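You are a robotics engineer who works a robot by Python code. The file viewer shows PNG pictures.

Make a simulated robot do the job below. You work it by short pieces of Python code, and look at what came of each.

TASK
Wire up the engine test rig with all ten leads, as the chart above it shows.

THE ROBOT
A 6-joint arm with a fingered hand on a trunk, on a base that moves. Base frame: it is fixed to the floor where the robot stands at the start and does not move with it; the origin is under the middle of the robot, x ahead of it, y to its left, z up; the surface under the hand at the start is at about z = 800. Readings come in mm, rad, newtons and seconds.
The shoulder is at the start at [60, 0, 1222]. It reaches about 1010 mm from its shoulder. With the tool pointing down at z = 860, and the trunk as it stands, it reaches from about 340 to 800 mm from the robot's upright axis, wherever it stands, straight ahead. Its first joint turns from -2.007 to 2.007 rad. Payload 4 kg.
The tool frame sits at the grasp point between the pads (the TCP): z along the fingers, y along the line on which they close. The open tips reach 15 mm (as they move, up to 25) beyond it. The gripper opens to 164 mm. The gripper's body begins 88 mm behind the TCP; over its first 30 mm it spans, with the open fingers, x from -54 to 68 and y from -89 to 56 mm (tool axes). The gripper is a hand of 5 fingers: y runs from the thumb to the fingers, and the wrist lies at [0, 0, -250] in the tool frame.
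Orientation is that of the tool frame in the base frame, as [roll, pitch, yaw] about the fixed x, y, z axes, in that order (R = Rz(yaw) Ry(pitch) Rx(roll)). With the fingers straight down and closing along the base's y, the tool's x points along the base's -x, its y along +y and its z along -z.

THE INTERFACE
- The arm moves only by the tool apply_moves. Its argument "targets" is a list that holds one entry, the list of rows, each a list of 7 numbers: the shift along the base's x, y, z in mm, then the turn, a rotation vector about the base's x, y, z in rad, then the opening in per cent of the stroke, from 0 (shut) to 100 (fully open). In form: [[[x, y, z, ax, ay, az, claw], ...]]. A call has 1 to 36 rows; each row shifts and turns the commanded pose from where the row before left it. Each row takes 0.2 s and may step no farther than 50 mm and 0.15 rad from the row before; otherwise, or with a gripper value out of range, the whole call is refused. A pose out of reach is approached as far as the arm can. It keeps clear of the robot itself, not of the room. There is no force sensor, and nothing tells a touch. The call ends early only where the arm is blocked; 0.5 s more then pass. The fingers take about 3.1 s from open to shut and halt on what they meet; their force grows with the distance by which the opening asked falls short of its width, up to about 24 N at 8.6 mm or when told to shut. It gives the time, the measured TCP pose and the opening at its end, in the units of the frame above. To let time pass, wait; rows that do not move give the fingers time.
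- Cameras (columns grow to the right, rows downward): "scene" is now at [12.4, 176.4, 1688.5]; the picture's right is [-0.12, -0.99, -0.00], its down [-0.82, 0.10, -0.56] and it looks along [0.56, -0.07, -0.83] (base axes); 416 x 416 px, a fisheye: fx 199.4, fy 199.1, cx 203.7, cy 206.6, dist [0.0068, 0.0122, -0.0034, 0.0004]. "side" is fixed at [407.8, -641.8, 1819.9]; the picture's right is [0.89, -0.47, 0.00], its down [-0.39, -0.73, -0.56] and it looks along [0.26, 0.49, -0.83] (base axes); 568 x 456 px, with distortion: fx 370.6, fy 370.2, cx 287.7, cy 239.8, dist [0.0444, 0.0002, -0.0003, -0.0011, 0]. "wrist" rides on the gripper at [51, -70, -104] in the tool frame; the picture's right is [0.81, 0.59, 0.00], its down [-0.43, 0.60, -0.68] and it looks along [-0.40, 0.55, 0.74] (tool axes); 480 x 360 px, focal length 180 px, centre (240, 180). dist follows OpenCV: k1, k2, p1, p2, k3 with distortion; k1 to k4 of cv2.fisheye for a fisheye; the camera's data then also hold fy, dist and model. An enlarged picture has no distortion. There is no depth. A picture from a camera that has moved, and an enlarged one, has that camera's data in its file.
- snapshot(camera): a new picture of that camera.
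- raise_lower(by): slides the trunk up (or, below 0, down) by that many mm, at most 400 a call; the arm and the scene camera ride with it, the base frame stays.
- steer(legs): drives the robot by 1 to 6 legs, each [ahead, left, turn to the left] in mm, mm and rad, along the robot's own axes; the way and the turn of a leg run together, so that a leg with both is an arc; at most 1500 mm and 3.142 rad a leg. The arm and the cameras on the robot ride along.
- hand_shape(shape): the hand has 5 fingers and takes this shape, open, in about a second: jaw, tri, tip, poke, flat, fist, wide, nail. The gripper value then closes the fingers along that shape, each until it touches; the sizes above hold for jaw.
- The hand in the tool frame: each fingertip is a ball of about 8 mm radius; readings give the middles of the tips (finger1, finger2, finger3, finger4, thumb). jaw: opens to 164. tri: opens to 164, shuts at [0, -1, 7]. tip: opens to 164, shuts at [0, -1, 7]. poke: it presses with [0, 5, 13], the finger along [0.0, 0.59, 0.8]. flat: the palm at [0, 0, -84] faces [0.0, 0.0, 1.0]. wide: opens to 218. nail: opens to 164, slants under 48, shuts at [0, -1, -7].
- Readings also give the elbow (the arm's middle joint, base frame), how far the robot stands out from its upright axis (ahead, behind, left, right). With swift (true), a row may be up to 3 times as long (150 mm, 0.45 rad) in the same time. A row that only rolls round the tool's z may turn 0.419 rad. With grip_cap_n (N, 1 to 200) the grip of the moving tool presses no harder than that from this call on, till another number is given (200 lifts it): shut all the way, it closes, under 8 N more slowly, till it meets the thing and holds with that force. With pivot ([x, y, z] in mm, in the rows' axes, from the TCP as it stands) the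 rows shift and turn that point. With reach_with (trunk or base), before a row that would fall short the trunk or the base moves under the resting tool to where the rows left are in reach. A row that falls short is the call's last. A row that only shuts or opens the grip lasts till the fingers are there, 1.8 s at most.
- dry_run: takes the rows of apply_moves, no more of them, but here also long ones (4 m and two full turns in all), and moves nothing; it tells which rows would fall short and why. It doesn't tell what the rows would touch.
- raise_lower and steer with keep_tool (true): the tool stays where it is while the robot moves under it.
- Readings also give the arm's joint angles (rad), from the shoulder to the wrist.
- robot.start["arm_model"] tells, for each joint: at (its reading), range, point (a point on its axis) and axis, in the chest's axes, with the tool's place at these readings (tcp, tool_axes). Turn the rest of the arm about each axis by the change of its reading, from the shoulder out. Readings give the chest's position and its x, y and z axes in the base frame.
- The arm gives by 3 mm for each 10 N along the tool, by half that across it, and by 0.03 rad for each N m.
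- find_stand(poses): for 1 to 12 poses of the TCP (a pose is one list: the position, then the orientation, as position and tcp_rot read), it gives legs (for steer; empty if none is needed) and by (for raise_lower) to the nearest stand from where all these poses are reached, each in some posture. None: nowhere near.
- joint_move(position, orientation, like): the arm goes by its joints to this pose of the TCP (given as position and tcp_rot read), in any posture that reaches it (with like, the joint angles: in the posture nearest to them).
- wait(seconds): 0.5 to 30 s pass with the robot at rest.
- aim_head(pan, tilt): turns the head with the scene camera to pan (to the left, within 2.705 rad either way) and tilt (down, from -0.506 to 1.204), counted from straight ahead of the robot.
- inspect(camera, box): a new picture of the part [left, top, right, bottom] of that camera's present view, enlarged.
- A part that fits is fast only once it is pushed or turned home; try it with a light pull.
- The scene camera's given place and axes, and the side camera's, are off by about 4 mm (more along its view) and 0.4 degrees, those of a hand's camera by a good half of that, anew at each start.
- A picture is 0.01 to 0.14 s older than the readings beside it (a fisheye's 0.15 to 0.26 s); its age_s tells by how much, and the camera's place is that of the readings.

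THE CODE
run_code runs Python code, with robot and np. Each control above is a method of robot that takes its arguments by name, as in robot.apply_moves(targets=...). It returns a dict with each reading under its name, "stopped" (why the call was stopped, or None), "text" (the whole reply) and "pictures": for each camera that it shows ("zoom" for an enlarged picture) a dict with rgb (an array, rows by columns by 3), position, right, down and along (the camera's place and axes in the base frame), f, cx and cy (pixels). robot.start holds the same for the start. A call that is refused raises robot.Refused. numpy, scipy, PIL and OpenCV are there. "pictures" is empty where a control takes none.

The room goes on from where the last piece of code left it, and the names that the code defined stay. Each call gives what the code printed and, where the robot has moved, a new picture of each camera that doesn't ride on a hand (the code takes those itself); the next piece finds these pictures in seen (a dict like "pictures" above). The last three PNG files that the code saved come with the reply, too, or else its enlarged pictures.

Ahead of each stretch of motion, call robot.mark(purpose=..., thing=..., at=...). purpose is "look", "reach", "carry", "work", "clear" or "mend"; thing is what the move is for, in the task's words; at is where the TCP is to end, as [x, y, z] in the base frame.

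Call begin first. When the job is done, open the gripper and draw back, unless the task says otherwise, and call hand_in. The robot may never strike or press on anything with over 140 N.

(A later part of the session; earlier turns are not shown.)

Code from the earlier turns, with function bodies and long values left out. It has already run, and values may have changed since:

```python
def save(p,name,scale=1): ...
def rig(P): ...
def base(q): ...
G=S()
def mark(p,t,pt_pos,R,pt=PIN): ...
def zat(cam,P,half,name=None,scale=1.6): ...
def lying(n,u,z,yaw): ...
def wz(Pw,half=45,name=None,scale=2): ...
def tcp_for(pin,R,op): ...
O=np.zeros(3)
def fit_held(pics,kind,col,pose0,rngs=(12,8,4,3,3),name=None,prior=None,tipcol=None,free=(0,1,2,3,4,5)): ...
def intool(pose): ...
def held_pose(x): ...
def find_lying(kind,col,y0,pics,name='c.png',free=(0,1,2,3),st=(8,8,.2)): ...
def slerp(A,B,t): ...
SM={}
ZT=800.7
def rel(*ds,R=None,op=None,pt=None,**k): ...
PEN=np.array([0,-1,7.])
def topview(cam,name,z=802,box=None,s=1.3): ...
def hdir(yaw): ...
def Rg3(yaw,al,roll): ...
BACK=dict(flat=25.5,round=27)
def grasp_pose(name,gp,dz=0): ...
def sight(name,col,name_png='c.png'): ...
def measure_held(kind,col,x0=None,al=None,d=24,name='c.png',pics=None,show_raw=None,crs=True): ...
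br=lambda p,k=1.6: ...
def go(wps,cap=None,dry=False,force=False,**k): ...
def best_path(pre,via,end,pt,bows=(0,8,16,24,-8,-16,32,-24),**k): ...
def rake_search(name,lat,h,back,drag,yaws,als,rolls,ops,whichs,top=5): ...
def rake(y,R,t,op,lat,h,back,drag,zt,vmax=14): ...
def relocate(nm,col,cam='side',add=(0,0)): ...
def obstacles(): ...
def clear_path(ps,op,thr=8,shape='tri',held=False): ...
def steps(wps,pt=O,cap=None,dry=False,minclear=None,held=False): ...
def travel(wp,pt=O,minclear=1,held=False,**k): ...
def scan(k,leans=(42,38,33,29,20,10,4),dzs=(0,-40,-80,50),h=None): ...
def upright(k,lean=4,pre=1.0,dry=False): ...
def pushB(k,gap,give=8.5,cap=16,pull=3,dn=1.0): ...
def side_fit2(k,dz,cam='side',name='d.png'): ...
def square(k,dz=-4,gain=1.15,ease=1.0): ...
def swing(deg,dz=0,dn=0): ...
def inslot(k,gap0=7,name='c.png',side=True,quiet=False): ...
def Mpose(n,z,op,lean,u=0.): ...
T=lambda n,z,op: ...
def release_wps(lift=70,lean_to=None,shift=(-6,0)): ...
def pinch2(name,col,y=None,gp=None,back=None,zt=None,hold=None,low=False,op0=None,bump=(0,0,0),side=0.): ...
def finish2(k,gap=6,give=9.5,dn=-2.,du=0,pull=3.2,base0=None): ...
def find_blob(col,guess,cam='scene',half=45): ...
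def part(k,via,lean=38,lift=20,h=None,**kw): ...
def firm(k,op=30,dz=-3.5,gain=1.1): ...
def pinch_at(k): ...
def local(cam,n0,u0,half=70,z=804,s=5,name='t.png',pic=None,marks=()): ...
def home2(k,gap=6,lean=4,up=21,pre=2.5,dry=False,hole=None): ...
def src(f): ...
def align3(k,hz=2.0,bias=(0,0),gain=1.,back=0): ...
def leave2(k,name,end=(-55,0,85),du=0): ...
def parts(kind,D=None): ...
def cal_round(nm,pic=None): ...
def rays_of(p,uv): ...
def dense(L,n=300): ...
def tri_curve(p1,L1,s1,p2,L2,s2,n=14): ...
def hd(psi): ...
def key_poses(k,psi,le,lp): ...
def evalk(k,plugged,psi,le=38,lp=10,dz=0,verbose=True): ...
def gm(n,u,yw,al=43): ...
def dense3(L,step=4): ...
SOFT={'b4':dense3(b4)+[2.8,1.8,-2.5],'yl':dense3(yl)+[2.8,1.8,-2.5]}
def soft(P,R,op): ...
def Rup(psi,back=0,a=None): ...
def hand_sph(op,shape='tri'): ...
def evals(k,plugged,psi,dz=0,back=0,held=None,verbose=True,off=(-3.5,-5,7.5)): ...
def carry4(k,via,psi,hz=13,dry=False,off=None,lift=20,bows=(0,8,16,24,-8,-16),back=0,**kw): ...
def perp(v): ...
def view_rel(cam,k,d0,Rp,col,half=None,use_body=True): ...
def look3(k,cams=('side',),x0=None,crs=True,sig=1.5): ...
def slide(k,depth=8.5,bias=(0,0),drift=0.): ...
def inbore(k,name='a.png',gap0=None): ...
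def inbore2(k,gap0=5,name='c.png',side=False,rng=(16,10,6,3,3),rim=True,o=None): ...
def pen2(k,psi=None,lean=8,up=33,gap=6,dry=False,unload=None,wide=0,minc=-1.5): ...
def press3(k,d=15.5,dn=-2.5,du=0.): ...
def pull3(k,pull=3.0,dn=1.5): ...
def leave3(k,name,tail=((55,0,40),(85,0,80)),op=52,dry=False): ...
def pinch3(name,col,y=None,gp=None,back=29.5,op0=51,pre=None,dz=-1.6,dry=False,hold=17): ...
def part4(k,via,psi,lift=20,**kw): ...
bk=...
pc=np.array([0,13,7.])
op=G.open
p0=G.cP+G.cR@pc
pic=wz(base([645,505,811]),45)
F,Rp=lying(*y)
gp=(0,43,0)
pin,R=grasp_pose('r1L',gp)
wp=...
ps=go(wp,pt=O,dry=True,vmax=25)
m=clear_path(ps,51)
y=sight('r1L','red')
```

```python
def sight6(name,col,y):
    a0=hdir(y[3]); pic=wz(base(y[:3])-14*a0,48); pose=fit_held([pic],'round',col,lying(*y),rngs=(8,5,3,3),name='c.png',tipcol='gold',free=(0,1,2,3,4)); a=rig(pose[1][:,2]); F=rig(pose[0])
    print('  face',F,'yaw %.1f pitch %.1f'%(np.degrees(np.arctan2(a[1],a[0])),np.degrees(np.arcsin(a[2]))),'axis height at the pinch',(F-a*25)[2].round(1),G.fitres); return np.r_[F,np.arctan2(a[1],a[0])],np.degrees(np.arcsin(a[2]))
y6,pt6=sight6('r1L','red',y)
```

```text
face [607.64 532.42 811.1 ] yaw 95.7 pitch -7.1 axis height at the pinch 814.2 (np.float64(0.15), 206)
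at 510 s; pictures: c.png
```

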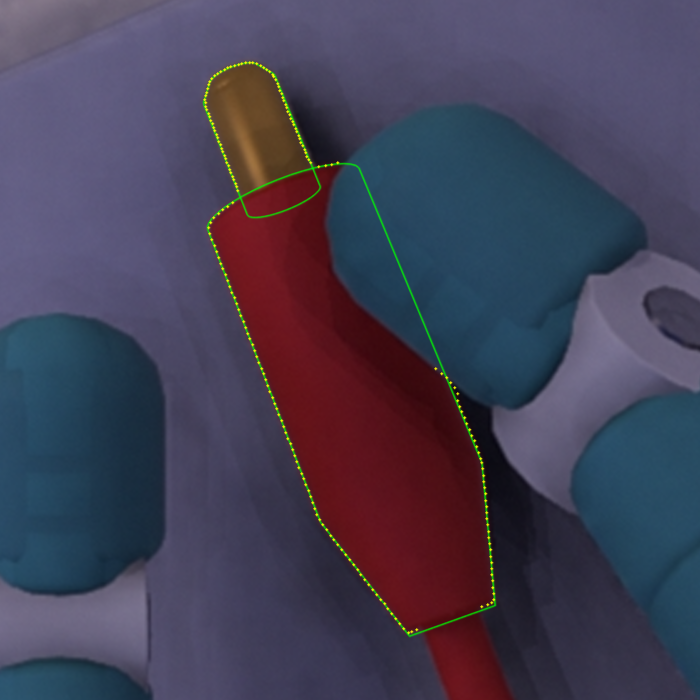

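```python
def pinch3(name,col,y=None,gp=None,back=24.5,op0=51,pre=None,dz=-1.6,dry=False,hold=3):
    y=G.y if y is None else y; gp=G.gp if gp is None else gp; a0=hdir(y[3]); R=Rg3(y[3]+np.radians(gp[0]),gp[1],gp[2]); G.target=name
    pin=base([y[0],y[1],np.clip(y[2],806.5,812)+dz])-back*a0; T=lambda t,z=0:pin+[0,0,z]-R@np.array([0,t[0],t[1]])
    wp=[(tcp_for(pin+base(d),R,o),R,o) for d,o in (pre or [((0,0,11),op0),((0,0,1.5),op0)])]
    if wp[-1][2]>44: wp+=[(tcp_for(pin,R,41),R,41)]
    wp+=[(tcp_for(pin,R,32),R,32),(T((17,6.6)),R,22),(T((13.5,5.6)),R,12),(T((11,4.8)),R,hold),(T((9.5,4.2)),R,hold),(T((9,4),.4),R,hold),(T((9,4),1.5),R,hold),(T((9,4),4),R,hold)]
    ps=steps(wp,pt=O,dry=True); clear_path(ps[:4],[w[2] for w in wp[:4]],thr=3)
    if dry: return
    mark('reach',G.thing,wp[-3][0],R,O); steps(wp,pt=O); G.kind,G.col='round',col; G.lying.pop(name,None)
    pose=measure_held('round',col,al=gp[1]-4,d=back+1,show_raw='a.png'); print('  face',rig(pose[0]),'tips in plug',[((G.cP+G.R@t-pose[0])@pose[1]).round(1) for t in G.tips[[1,2,4]]])
pinch3('r1L','red',y=y6,gp=(0,43,0),back=24.5)
```

```text
near: {'f3-table': (0.2, 3), 'f2-table': (0.2, 3)}
t 512.2 stopped None | tcp rig [611.75 510.54 824.8 ] meas-cmd [ 2.   -0.71  1.99] rot [ 4.6 -2.6  1. ] w 15.6 q [-0.59  0.72  1.73  1.42  0.64  1.02]
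   tips [[105.0, -33.9, -3.9], [13.2, 11.9, 4.4], [-13.9, 12.2, 3.9], [-104.3, -33.6, -3.6], [-0.4, -0.6, 1.1]]
  held: face [ 2.14 -1.33 21.36] alpha,lean,roll [38.67  4.6  -0.08] | pinch behind face 21.9 off axis [-0.73 -0.32 -0.  ] (np.float64(0.22), 217)
  face [610.26 527.96 809.28] tips in plug [array([ 12.8,  -0.3, -20.6]), array([-14.2,  -0.4, -23.3]), array([ -1.2, -12.1, -16.4])]
at 512 s; pictures: scene, side, a.png, c.png
```

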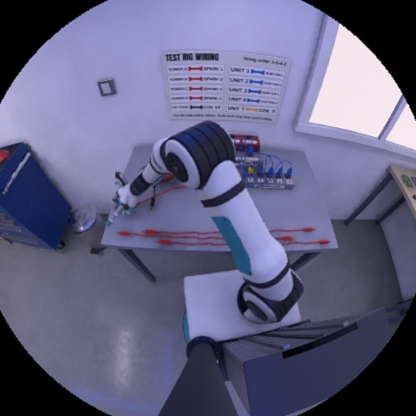

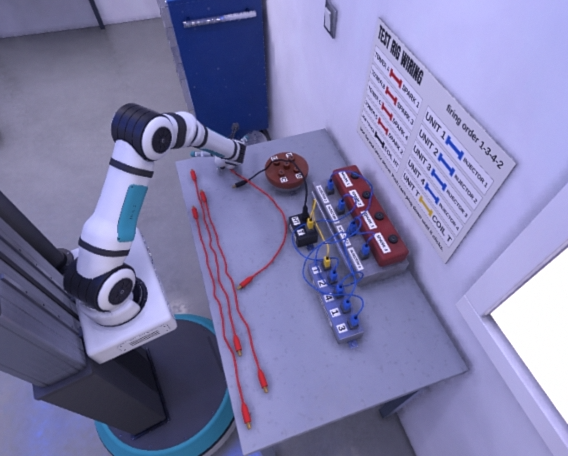

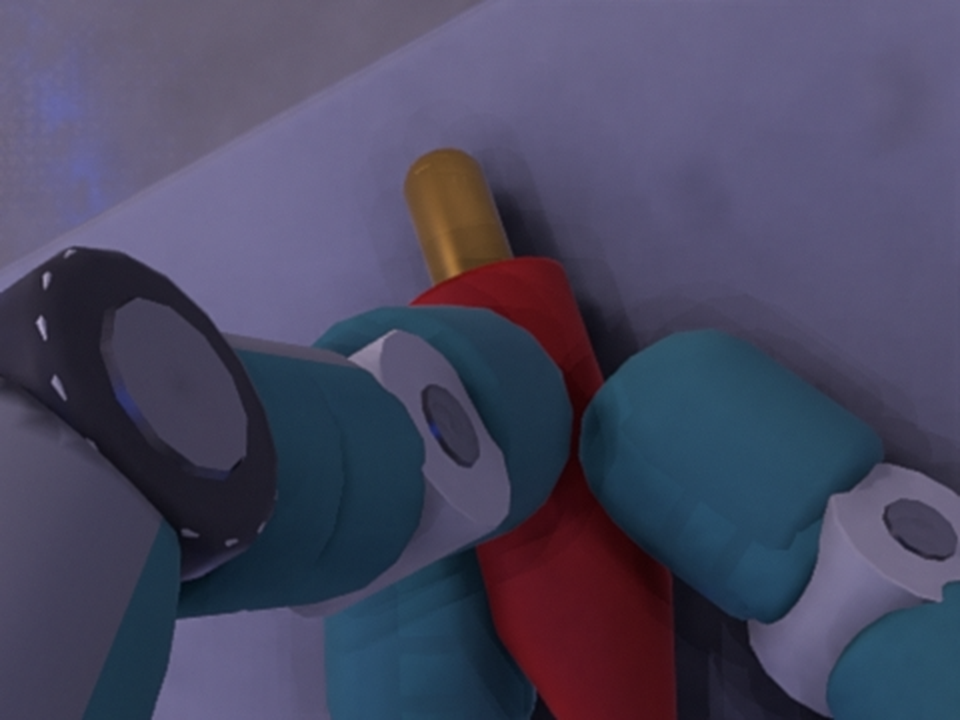

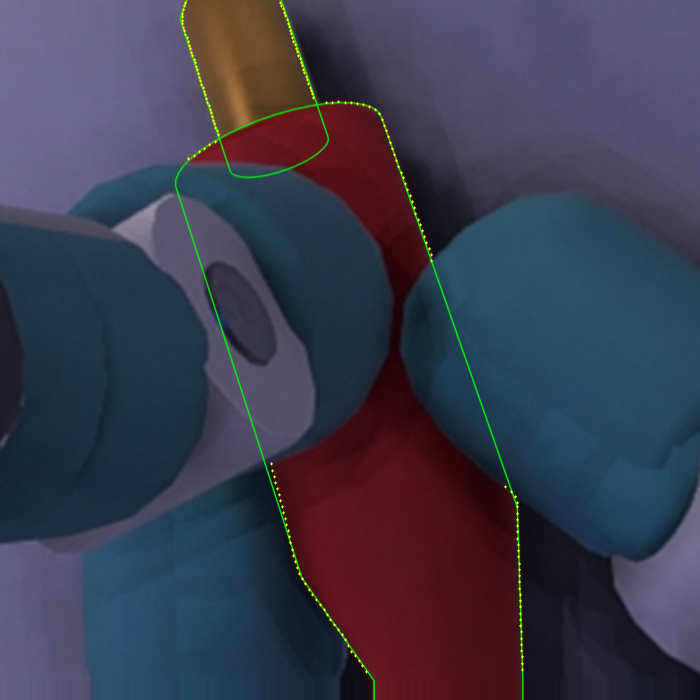

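```python
G.held=intool(held_pose([1,-6.5,20.5,42,2,0]))
part4('A',[((625,520,870),.2),((690,485,935),.65)],0,lift=(0,0,16),vmax=32)
pose=measure_held('round','red',x0=[1,-6.5,20.5,42,2,0],show_raw='a.png'); print([((G.cP+G.R@t-pose[0])@pose[1]).round(1) for t in G.tips[[1,2,4]]])
```

```text
rows 13 q end [-0.74  0.61  1.32 -0.21  0.93  1.5 ] min|J6| 0.62 max step 0.19
t 515.3 stopped None | tcp rig [692.49 471.1  967.7 ] meas-cmd [-0.79 -0.65 -0.11] rot [0.9 2.2 8.4] w 14.0 q [-0.74  0.6   1.33 -0.21  0.92  1.49]
   tips [[89.3, -28.3, 4.7], [13.2, 11.9, 4.4], [-12.7, 10.8, 4.1], [-99.6, -32.3, 0.4], [0.4, -1.2, 2.8]]
  held: face [ 1.18 -0.13 22.95] alpha,lean,roll [35.17  3.49  0.19] | pinch behind face 21.9 off axis [ 0.4  -1.39 -0.  ] (np.float64(0.22), 192)
[array([ 13.3,  -0.9, -21.3]), array([-12.5,  -1.9, -22.5]), array([  0.1, -12.5, -15.9])]
at 515 s; pictures: scene, side, a.png, c.png
```

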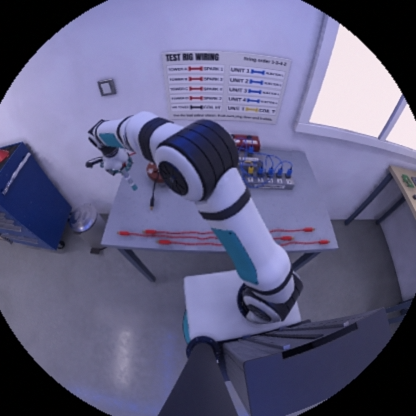

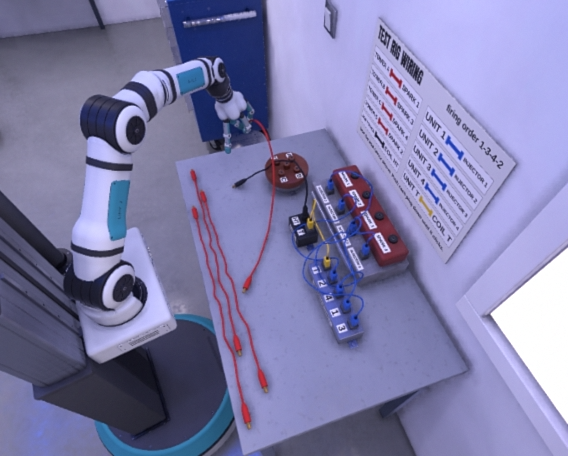

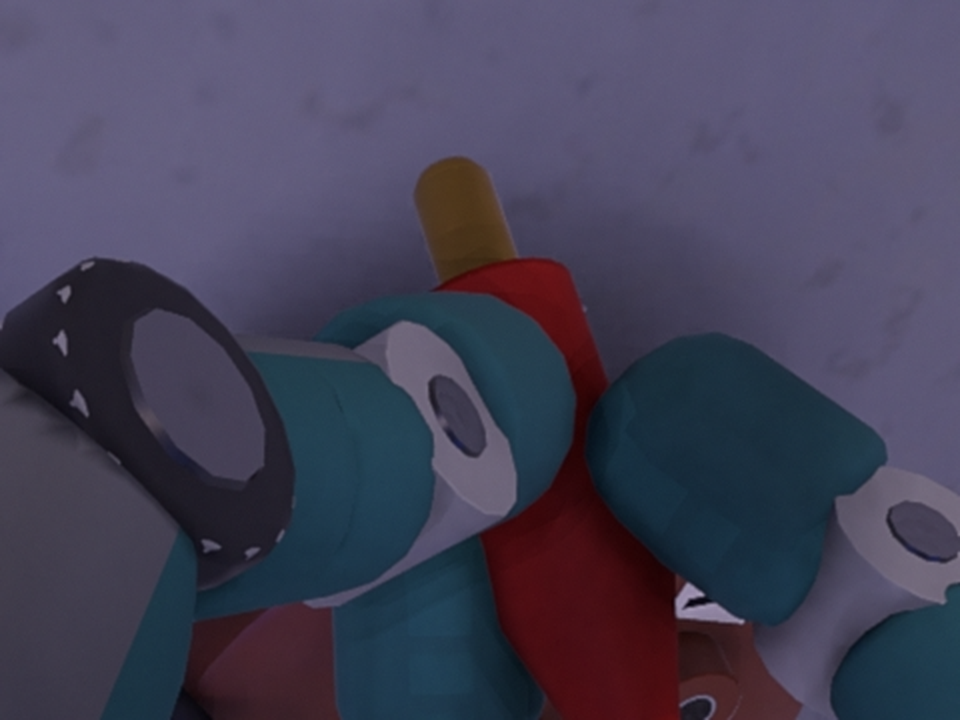

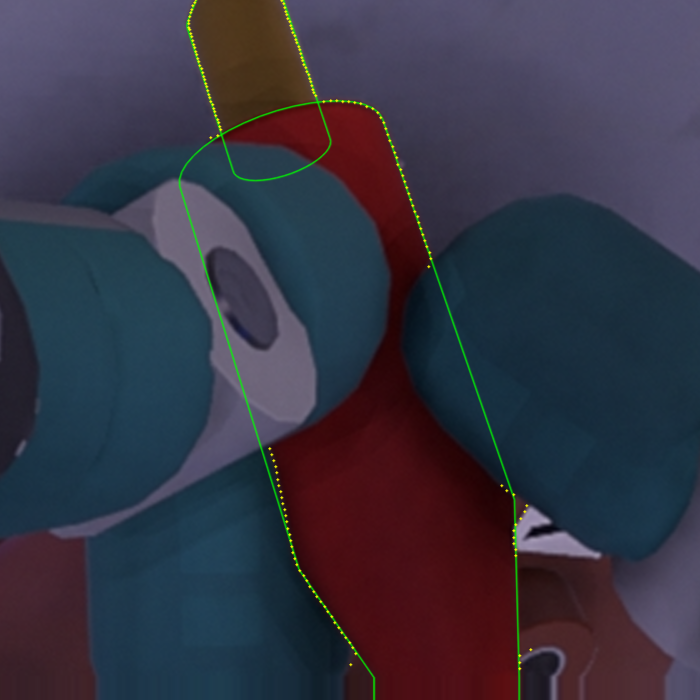

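```python
SOFT['blk']=dense3(np.vstack([bk[:,:3],[[795,240,985],[797,190,995],[795,140,975],[792,110,915]]]))
ps=carry4('A',[((785,410,940),.6),((825,368,915),.97)],0,hz=11,off=(-2.5,-5,6.5),lift=0,bows=(0,))
if ps is None:
    look3('A'); zat('side',base([760,280,920]),62,'s2.png',1.5)
```

```text
bow 0 margin 0.48 min|J6| 0.73 step 0.10
  rows 8 q end [-0.59  0.65  1.45 -0.7   0.73  1.18] min|J6| 0.73 max step 0.1
  soft [(5, {'f4-blk': -3}), (6, {'f4-blk': -8}), (7, {'f4-blk': -7})]
t 517.5 stopped None | tcp rig [820.01 356.88 925.9 ] meas-cmd [ 0.94 -1.17 -0.07] rot [1.  6.2 2.5] w 14.6 q [-0.58  0.65  1.45 -0.68  0.73  1.16]
   tips [[89.3, -28.3, 4.7], [13.2, 11.9, 4.4], [-13.0, 10.7, 3.5], [-99.6, -32.3, 0.4], [0.4, -1.2, 2.8]]
  held: face [ 1.1   0.04 23.25] alpha,lean,roll [34.64  3.49  0.16] | pinch behind face 22.3 off axis [ 0.35 -1.71  0.  ] (np.float64(0.15), 219)
   side moves it by [1.02 0.47] sigma [0.27 0.31] edges 30 42 rim 40
  wrist alone [-0.2   0.39  9.52] rim 40 prior [-0.3   0.43  9.58] | tip - hole [0.61 0.05 9.  ] misfit 0.8 tilt n,u [0.17 0.06] off [-2.87 -5.06  8.28]
at 518 s; pictures: scene, side, c.png, a.png, s2.png
```

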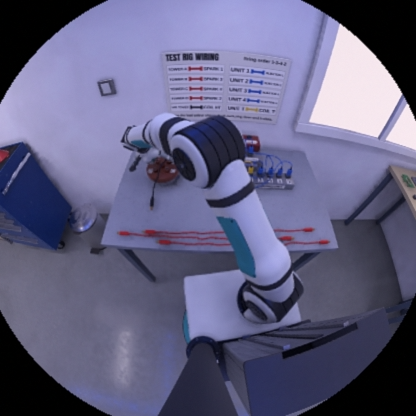

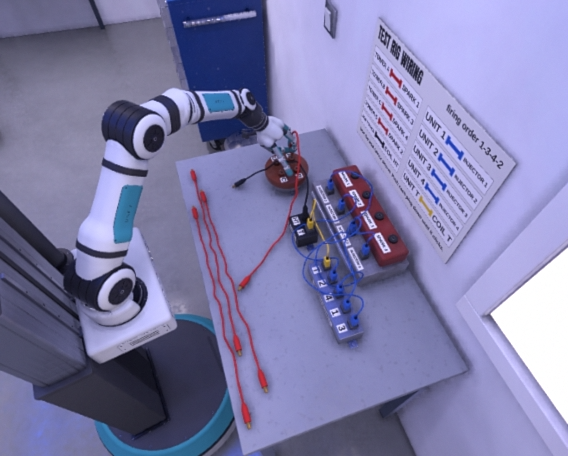

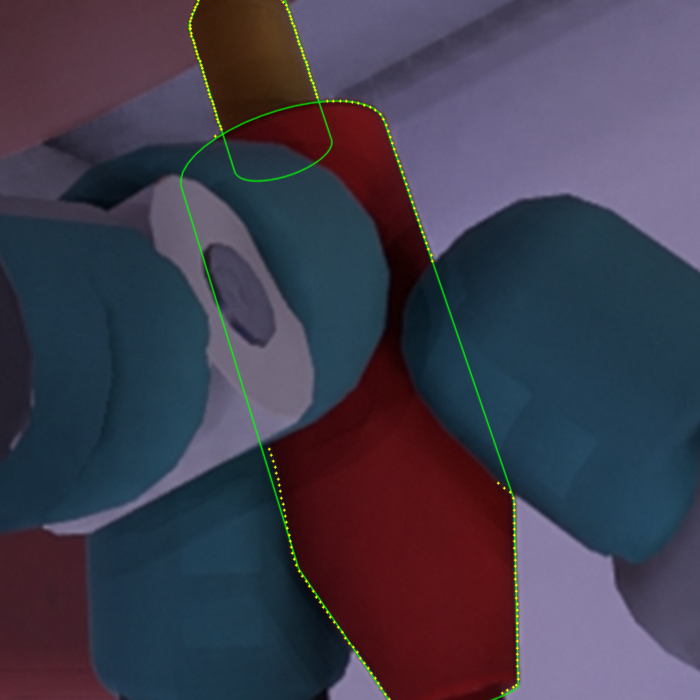

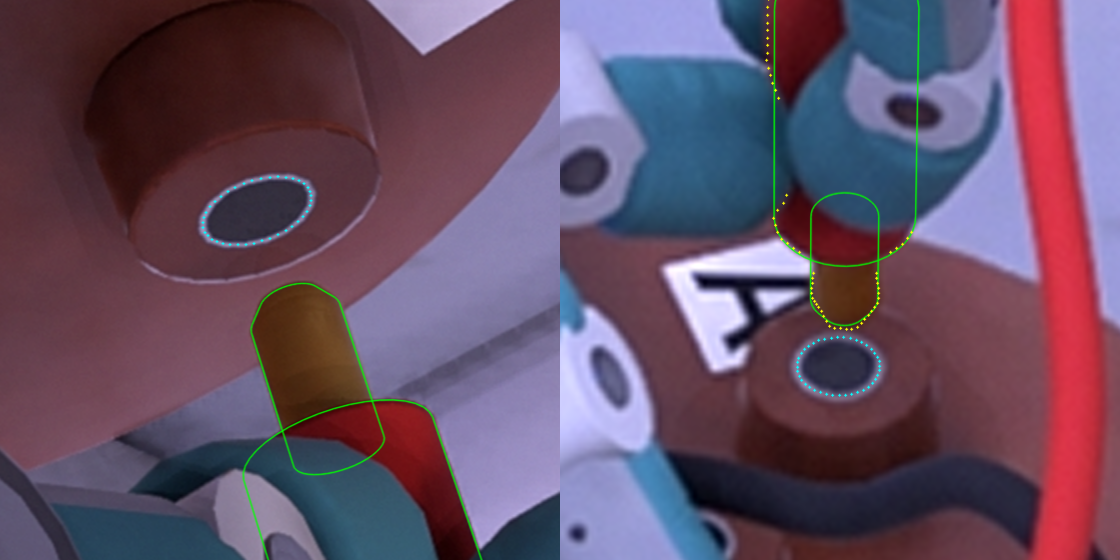

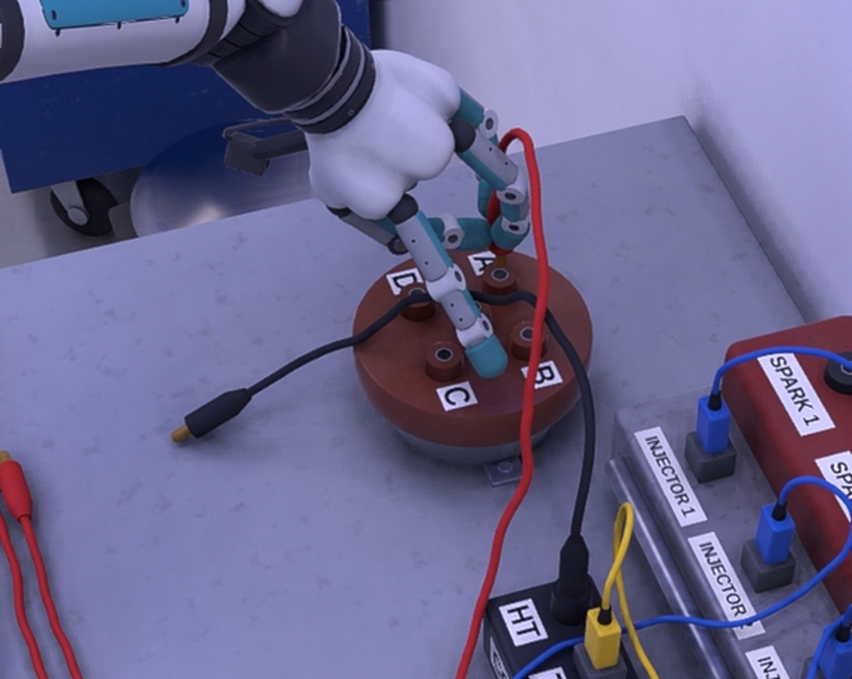

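```python
mark('carry',G.thing,G.cP-[0,0,6],G.cR,O)
align3('A',hz=3); look3('A',crs=False)
```

```text
t 518.3 stopped None | tcp rig [819.61 356.21 919.6 ] meas-cmd [ 1.05 -1.82 -0.41] rot [1.  4.2 2.4] w 14.6 q [-0.59  0.65  1.45 -0.69  0.72  1.18]
   tips [[89.3, -28.3, 4.7], [13.2, 11.9, 4.4], [-13.0, 10.7, 3.5], [-99.6, -32.3, 0.4], [0.4, -1.2, 2.8]]
  held: face [ 1.13 -0.02 23.21] alpha,lean,roll [35.07  3.65  0.13] | pinch behind face 22.3 off axis [ 0.38 -1.8  -0.  ] (np.float64(0.17), 219)
   side moves it by [-0.02 -0.21] sigma [0.27 0.27] edges 32 41 rim 29
  wrist alone [-0.36  0.17  2.94] rim 32 prior [-0.25  0.13  2.87] | tip - hole [-0.29  0.2   2.98] misfit 0.3 tilt n,u [-0.31  0.15] off [-2.7  -5.2   8.33]
at 518 s; pictures: scene, side, c.png, a.png
```

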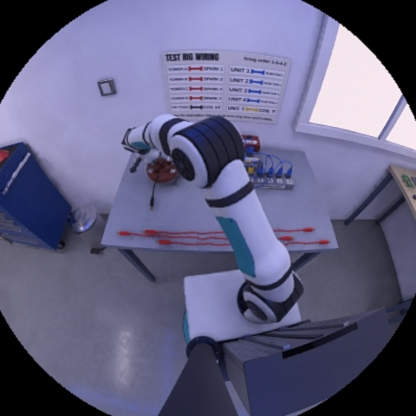

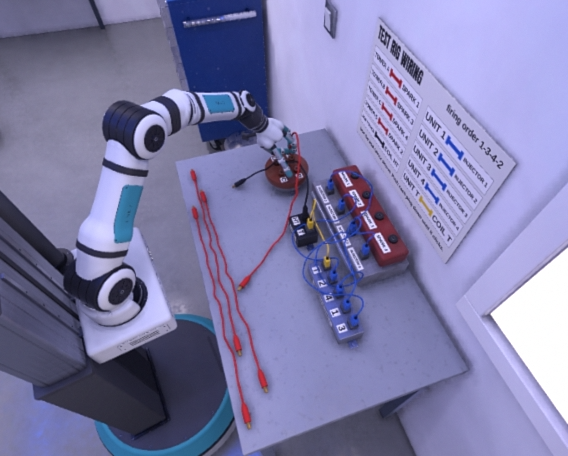

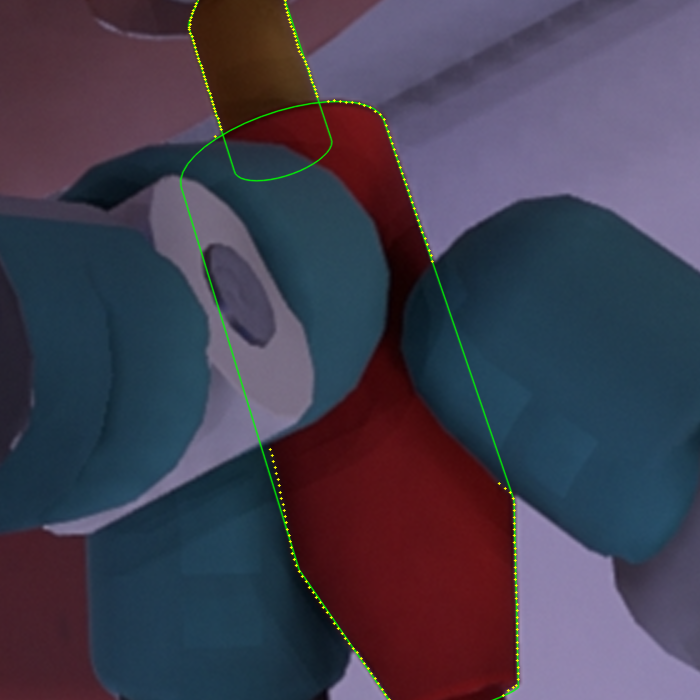

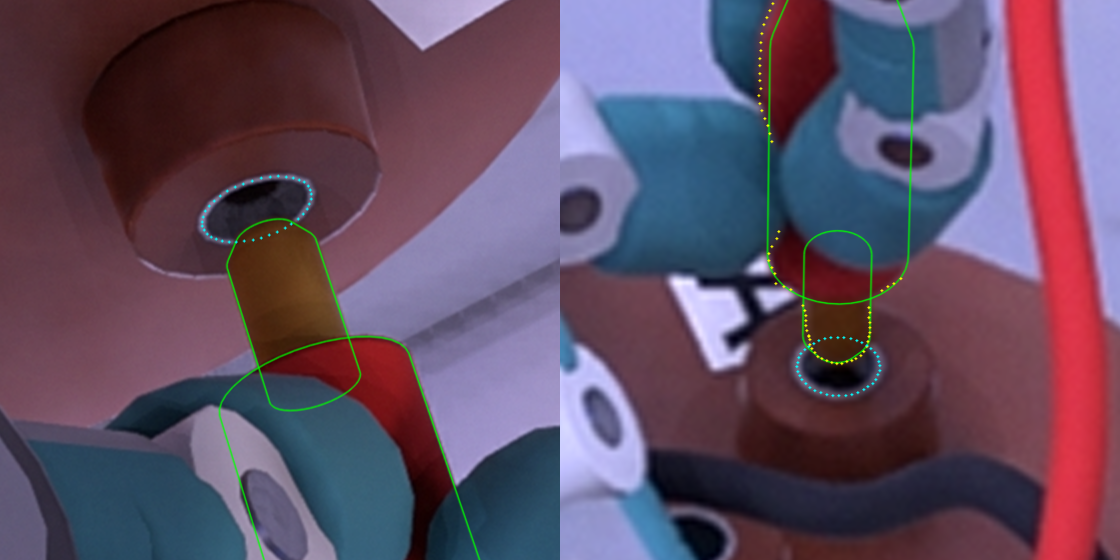

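```python
slide('A',depth=9); pose=inbore('A')
```

```text
t 519.6 stopped None | tcp rig [818.94 356.62 910.6 ] meas-cmd [ 0.09 -1.22  2.56] rot [3.  0.3 1.7] w 14.6 q [-0.59  0.67  1.46 -0.71  0.7   1.2 ]
   tips [[89.3, -28.3, 4.7], [13.2, 11.9, 4.4], [-13.0, 10.7, 3.5], [-99.6, -32.3, 0.4], [0.4, -1.2, 2.8]]
  down 9.0 load 2.8
  held: face [ 1.32 -0.32 22.82] alpha,lean,roll [37.48  4.52 -0.1 ] | pinch behind face 22.1 off axis [ 0.53 -2.26 -0.  ] (np.float64(0.25), 160)
  load 2.8 gap about 8.8 face-hole [-0.31  0.18] tilt n,u [-2.49  1.14] meas-cmd [ 0.09 -1.22  2.56]
at 520 s; pictures: scene, side, c.png, a.png
```

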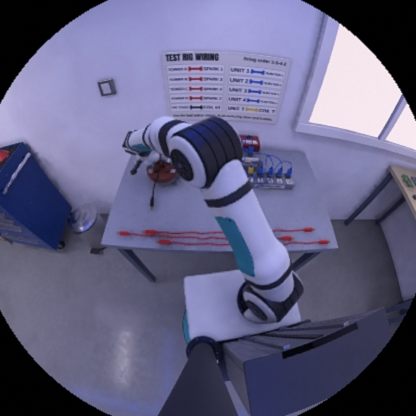

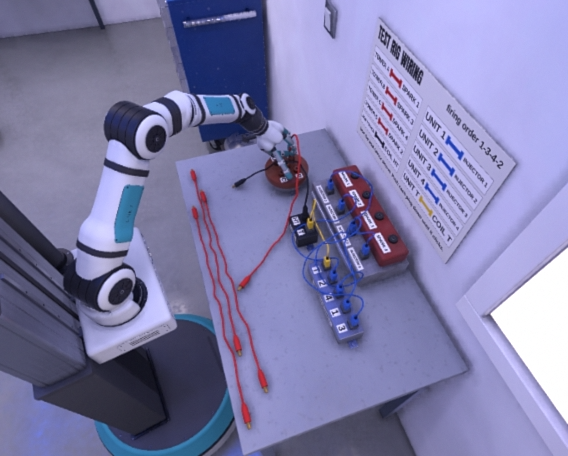

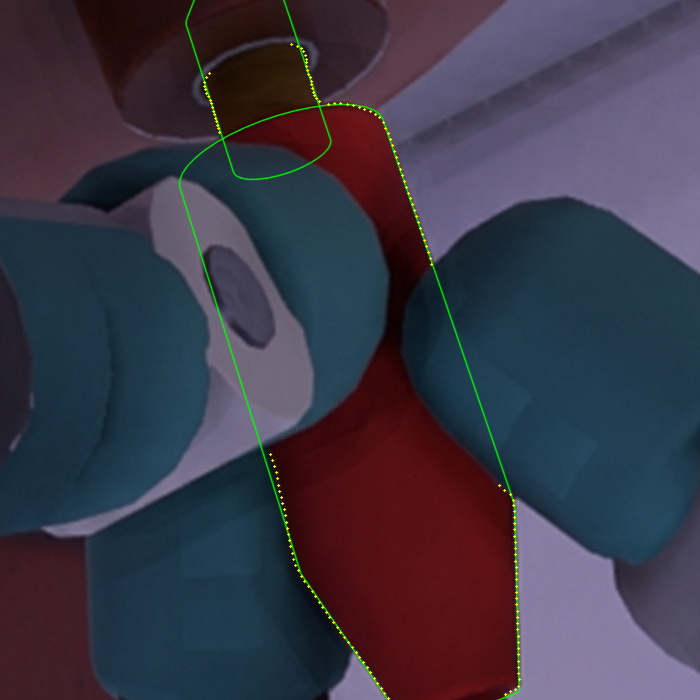

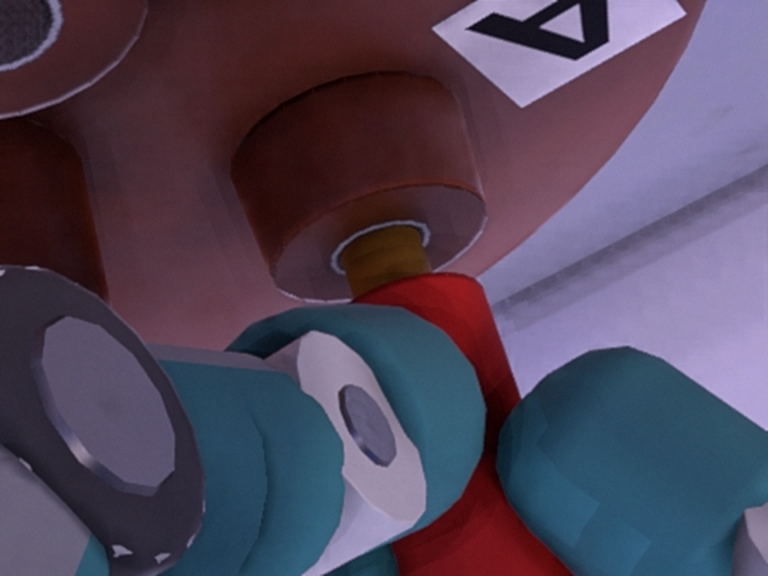

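```python
h=rig(G.h); z0=G.P[2]
rel(h*.7+[0,0,-2.6],h*.3+[0,0,-2.6],pt=PEN,vmax=3.8,ease=False); print('down',z0-G.P[2]); pose=inbore('A')
```

```text
t 520.5 stopped None | tcp rig [818.53 357.26 908.3 ] meas-cmd [ 0.69 -0.57  5.46] rot [ 3.  -0.7  0.7] w 14.5 q [-0.59  0.67  1.46 -0.72  0.7   1.21]
   tips [[89.3, -28.3, 4.7], [13.2, 11.9, 4.4], [-13.0, 10.7, 3.5], [-99.6, -32.3, 0.4], [0.3, -0.9, 1.9]]
down 2.300000000000068
  held: face [ 1.18  0.61 23.17] alpha,lean,roll [34.36  3.62  0.15] | pinch behind face 21.9 off axis [ 0.3  -2.02 -0.  ] (np.float64(0.24), 144)
  load 5.7 gap about 6.8 face-hole [-0.33  0.05] tilt n,u [0.68 0.24] meas-cmd [ 0.69 -0.57  5.46]
at 520 s; pictures: scene, side, c.png, a.png
```

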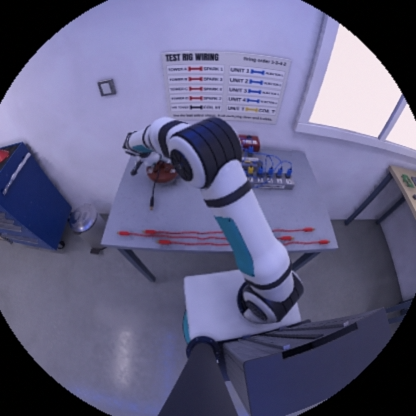

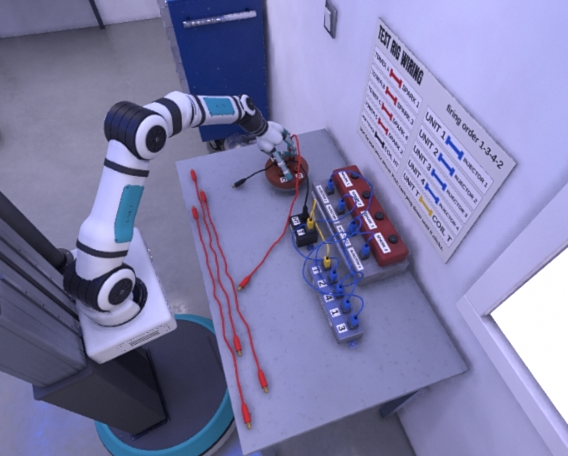

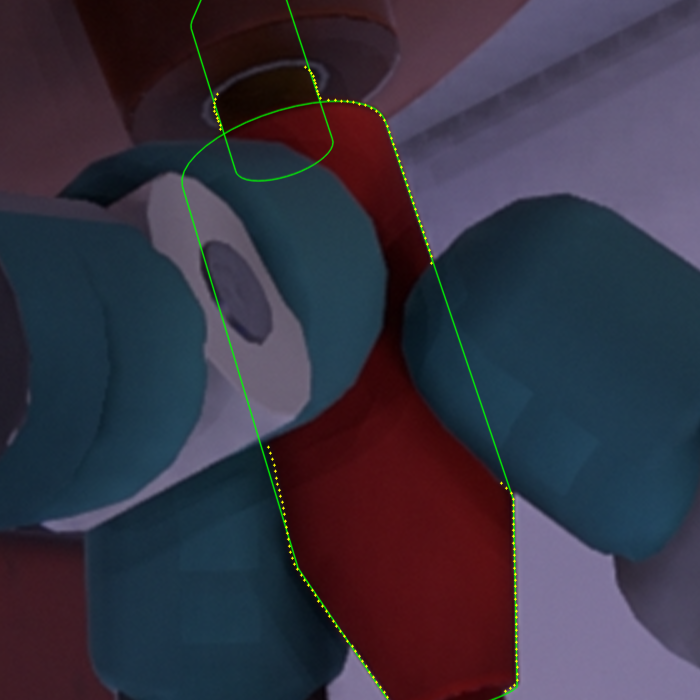

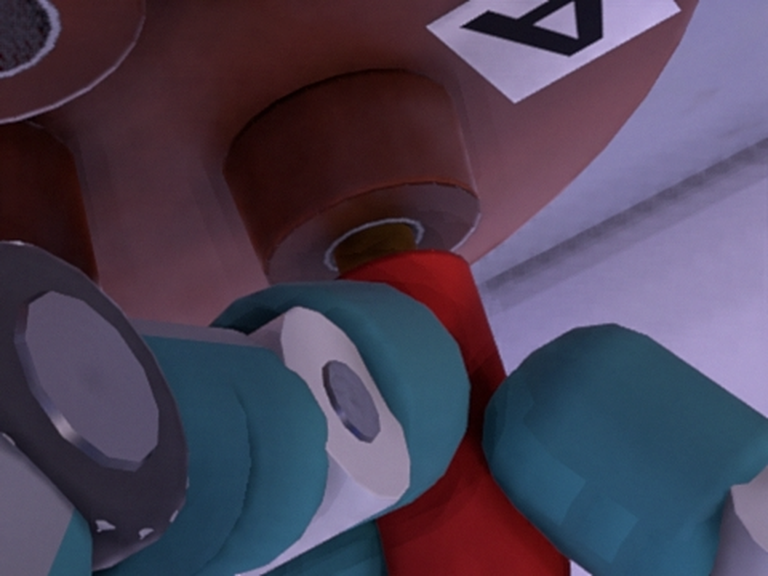

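```python
z0=G.P[2]
rel([0,0,-2.5],[0,0,-2.5],pt=PEN,vmax=3.8,ease=False); print('down',z0-G.P[2]); pose=inbore('A')
```

```text
t 521.4 stopped None | tcp rig [819.8  357.56 905.1 ] meas-cmd [ 1.96 -0.28  7.26] rot [ 4.  -6.7  2.1] w 15.3 q [-0.59  0.67  1.46 -0.73  0.69  1.23]
   tips [[89.3, -28.3, 4.7], [13.1, 13.3, 3.9], [-13.3, 11.9, 2.6], [-99.6, -32.3, 0.4], [-0.1, 0.6, 2.3]]
down 3.199999999999932
  held: face [ 0.58  1.23 22.97] alpha,lean,roll [33.3   2.31  0.09] | pinch behind face 22.7 off axis [ 0.24 -1.32 -0.  ] (np.float64(0.19), 133)
  load 7.5 gap about 4.2 face-hole [ 0.17 -0.49] tilt n,u [ 2.09 -1.01] meas-cmd [ 1.96 -0.28  7.26]
at 521 s; pictures: scene, side, c.png, a.png
```

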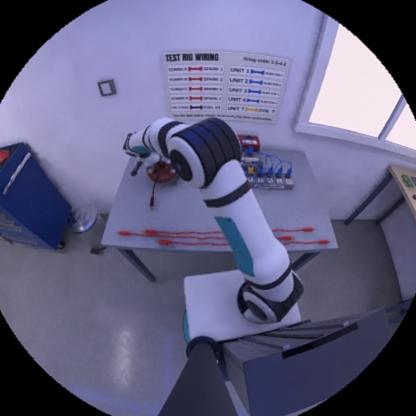

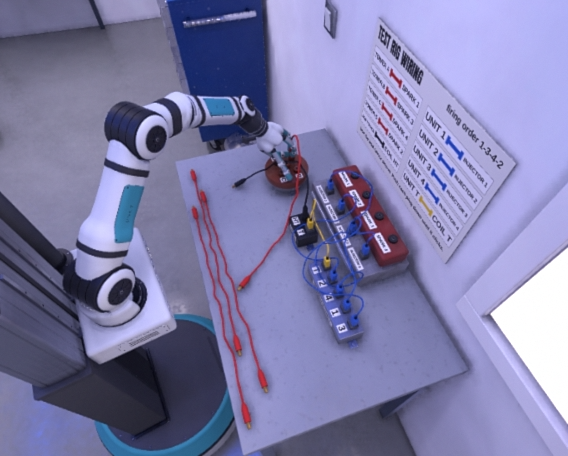

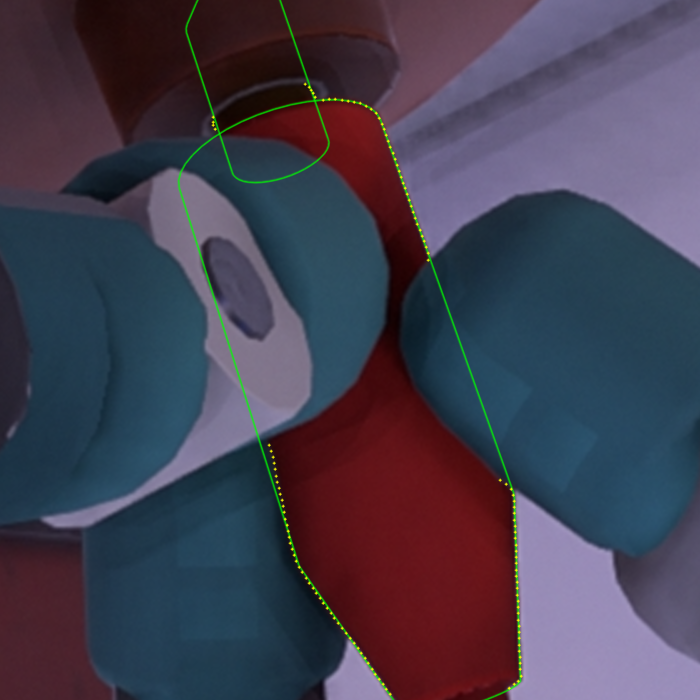

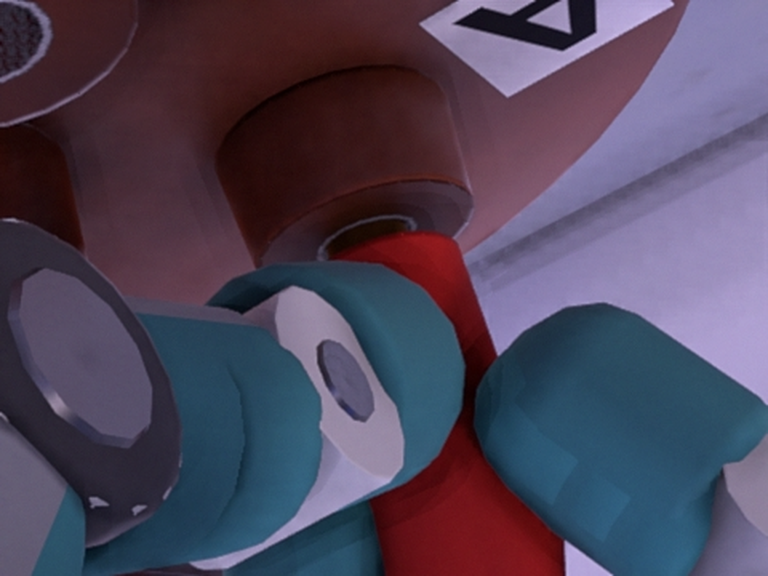

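```python
z0=G.P[2]
rel(-h*.3+[0,0,-2.7],[0,0,-2.7],pt=PEN,vmax=3.8,ease=False); print('down',z0-G.P[2]); pose=inbore('A')
S2=zat('side',base(SM['A']+[0,0,12]),20); save(br(S2,1.6),'s.png',1.3)
```

```text
t 522.3 stopped None | tcp rig [820.42 356.85 900.8 ] meas-cmd [ 2.27 -0.99  8.36] rot [ 5.  -8.7  0.2] w 15.4 q [-0.59  0.68  1.47 -0.74  0.68  1.24]
   tips [[89.3, -28.3, 4.7], [13.1, 13.3, 3.9], [-13.3, 11.9, 2.6], [-99.6, -32.3, 0.4], [-0.1, 0.6, 2.3]]
down 4.300000000000068
  held: face [ 0.76  1.1  22.67] alpha,lean,roll [34.75  2.9   0.08] | pinch behind face 22.5 off axis [ 0.28 -1.61 -0.  ] (np.float64(0.17), 116)
  load 8.6 gap about 0.1 face-hole [ 0.22 -0.3 ] tilt n,u [ 0.75 -0.36] meas-cmd [ 2.27 -0.99  8.36]
at 522 s; pictures: scene, side, c.png, a.png, s.png
```

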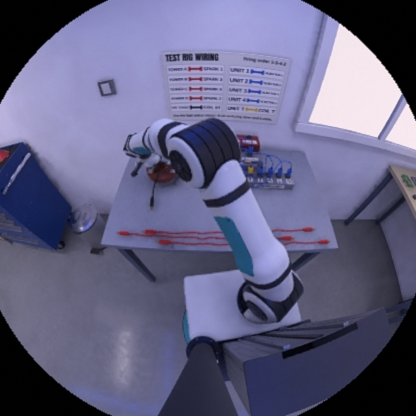

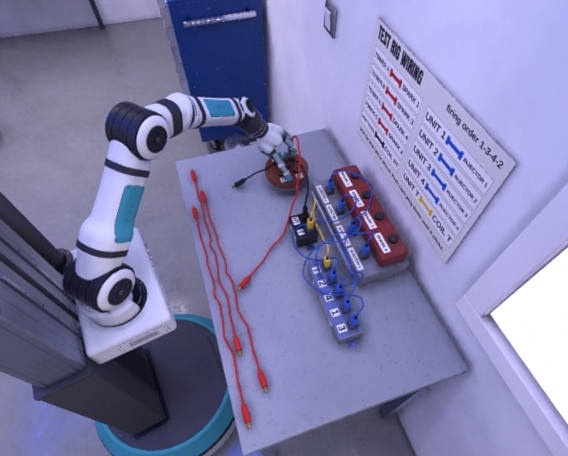

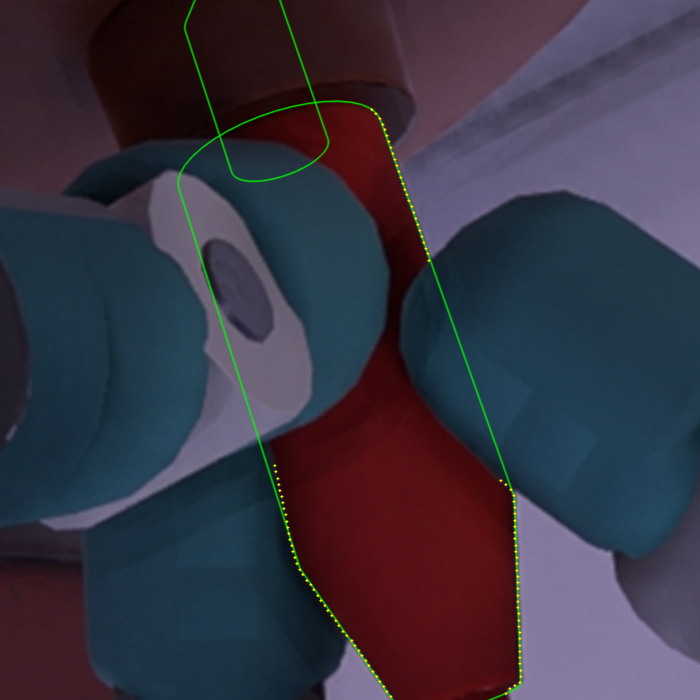

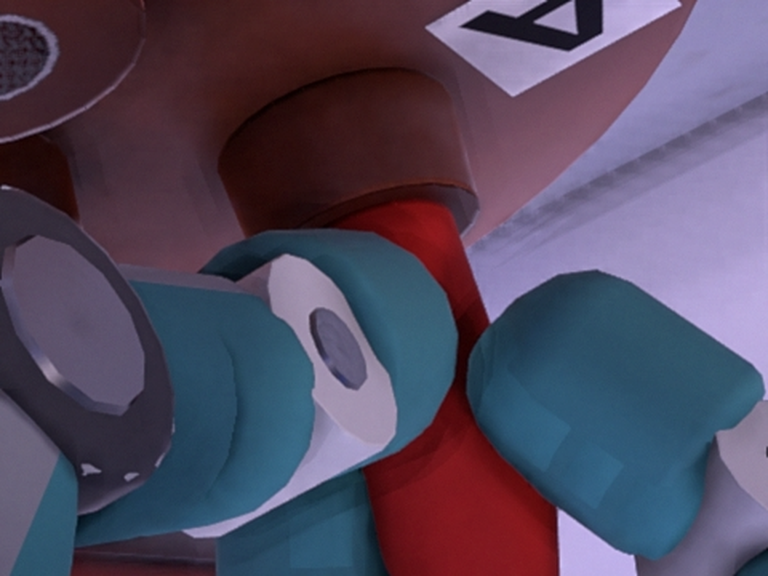

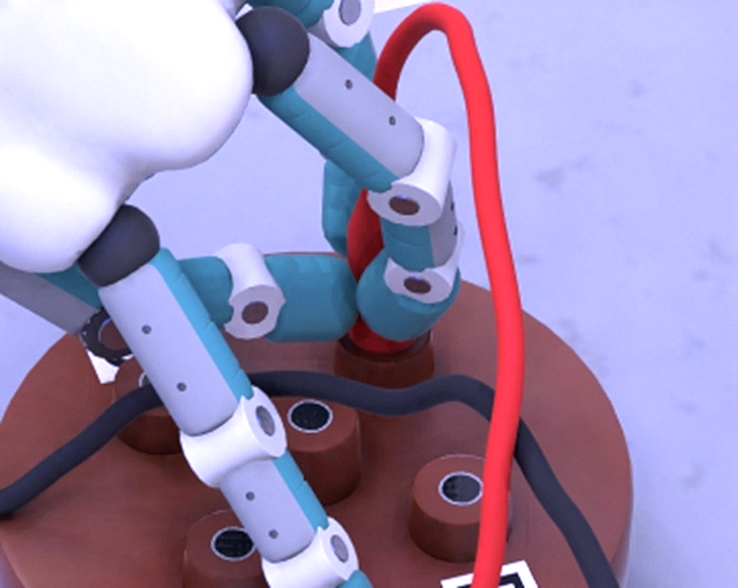

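```python
def pull4(k,pull=3.0,fw=0.):
    z1=G.P[2]; h=rig(G.h); load=(G.P-G.cP)[2]-G.mc0; A2=wz(base(G.hole+[0,0,6-load]),30); S2=zat('side',base(SM[k]+[0,0,12]),16)
    rel(-h*fw*.5+[0,0,(load+pull)*.55],-h*fw*.5+[0,0,(load+pull)*.45],pt=PEN,vmax=9,ease=False)
    print('  came up %.1f, pull %.1f'%(G.P[2]-z1,G.mc0-(G.P-G.cP)[2])); pose=inbore(k,name='c.png'); A3=wz(base(G.hole+[0,0,6-((G.P-G.cP)[2]-G.mc0)]),30); S3=zat('side',base(SM[k]+[0,0,12]),16)
    save(np.hstack([br(A2,1.8),br(A3,1.8)]),'a.png',1.4); save(np.hstack([br(S2,1.7),br(S3,1.7)]),'s.png',1.2)
pull4('A',fw=.8)
```

```text
t 523.2 stopped None | tcp rig [820.41 356.24 901.2 ] meas-cmd [ 1.47 -1.6  -2.84] rot [-0.   9.2  1.1] w 15.2 q [-0.58  0.67  1.46 -0.71  0.7   1.2 ]
   tips [[89.3, -28.3, 4.7], [12.4, 12.0, 3.7], [-12.7, 11.4, 3.1], [-99.6, -32.3, 0.4], [-0.8, -0.8, 2.0]]
  came up 0.4, pull 2.6
  held: face [ 1.08  0.88 23.41] alpha,lean,roll [31.99  2.75  0.11] | pinch behind face 22.7 off axis [-0.14 -1.42 -0.  ] (np.float64(0.15), 123)
  load -2.6 gap about -0.5 face-hole [ 0.94 -0.1 ] tilt n,u [ 2.47 -0.8 ] meas-cmd [ 1.47 -1.6  -2.84]
at 523 s; pictures: scene, side, c.png, a.png, s.png
```

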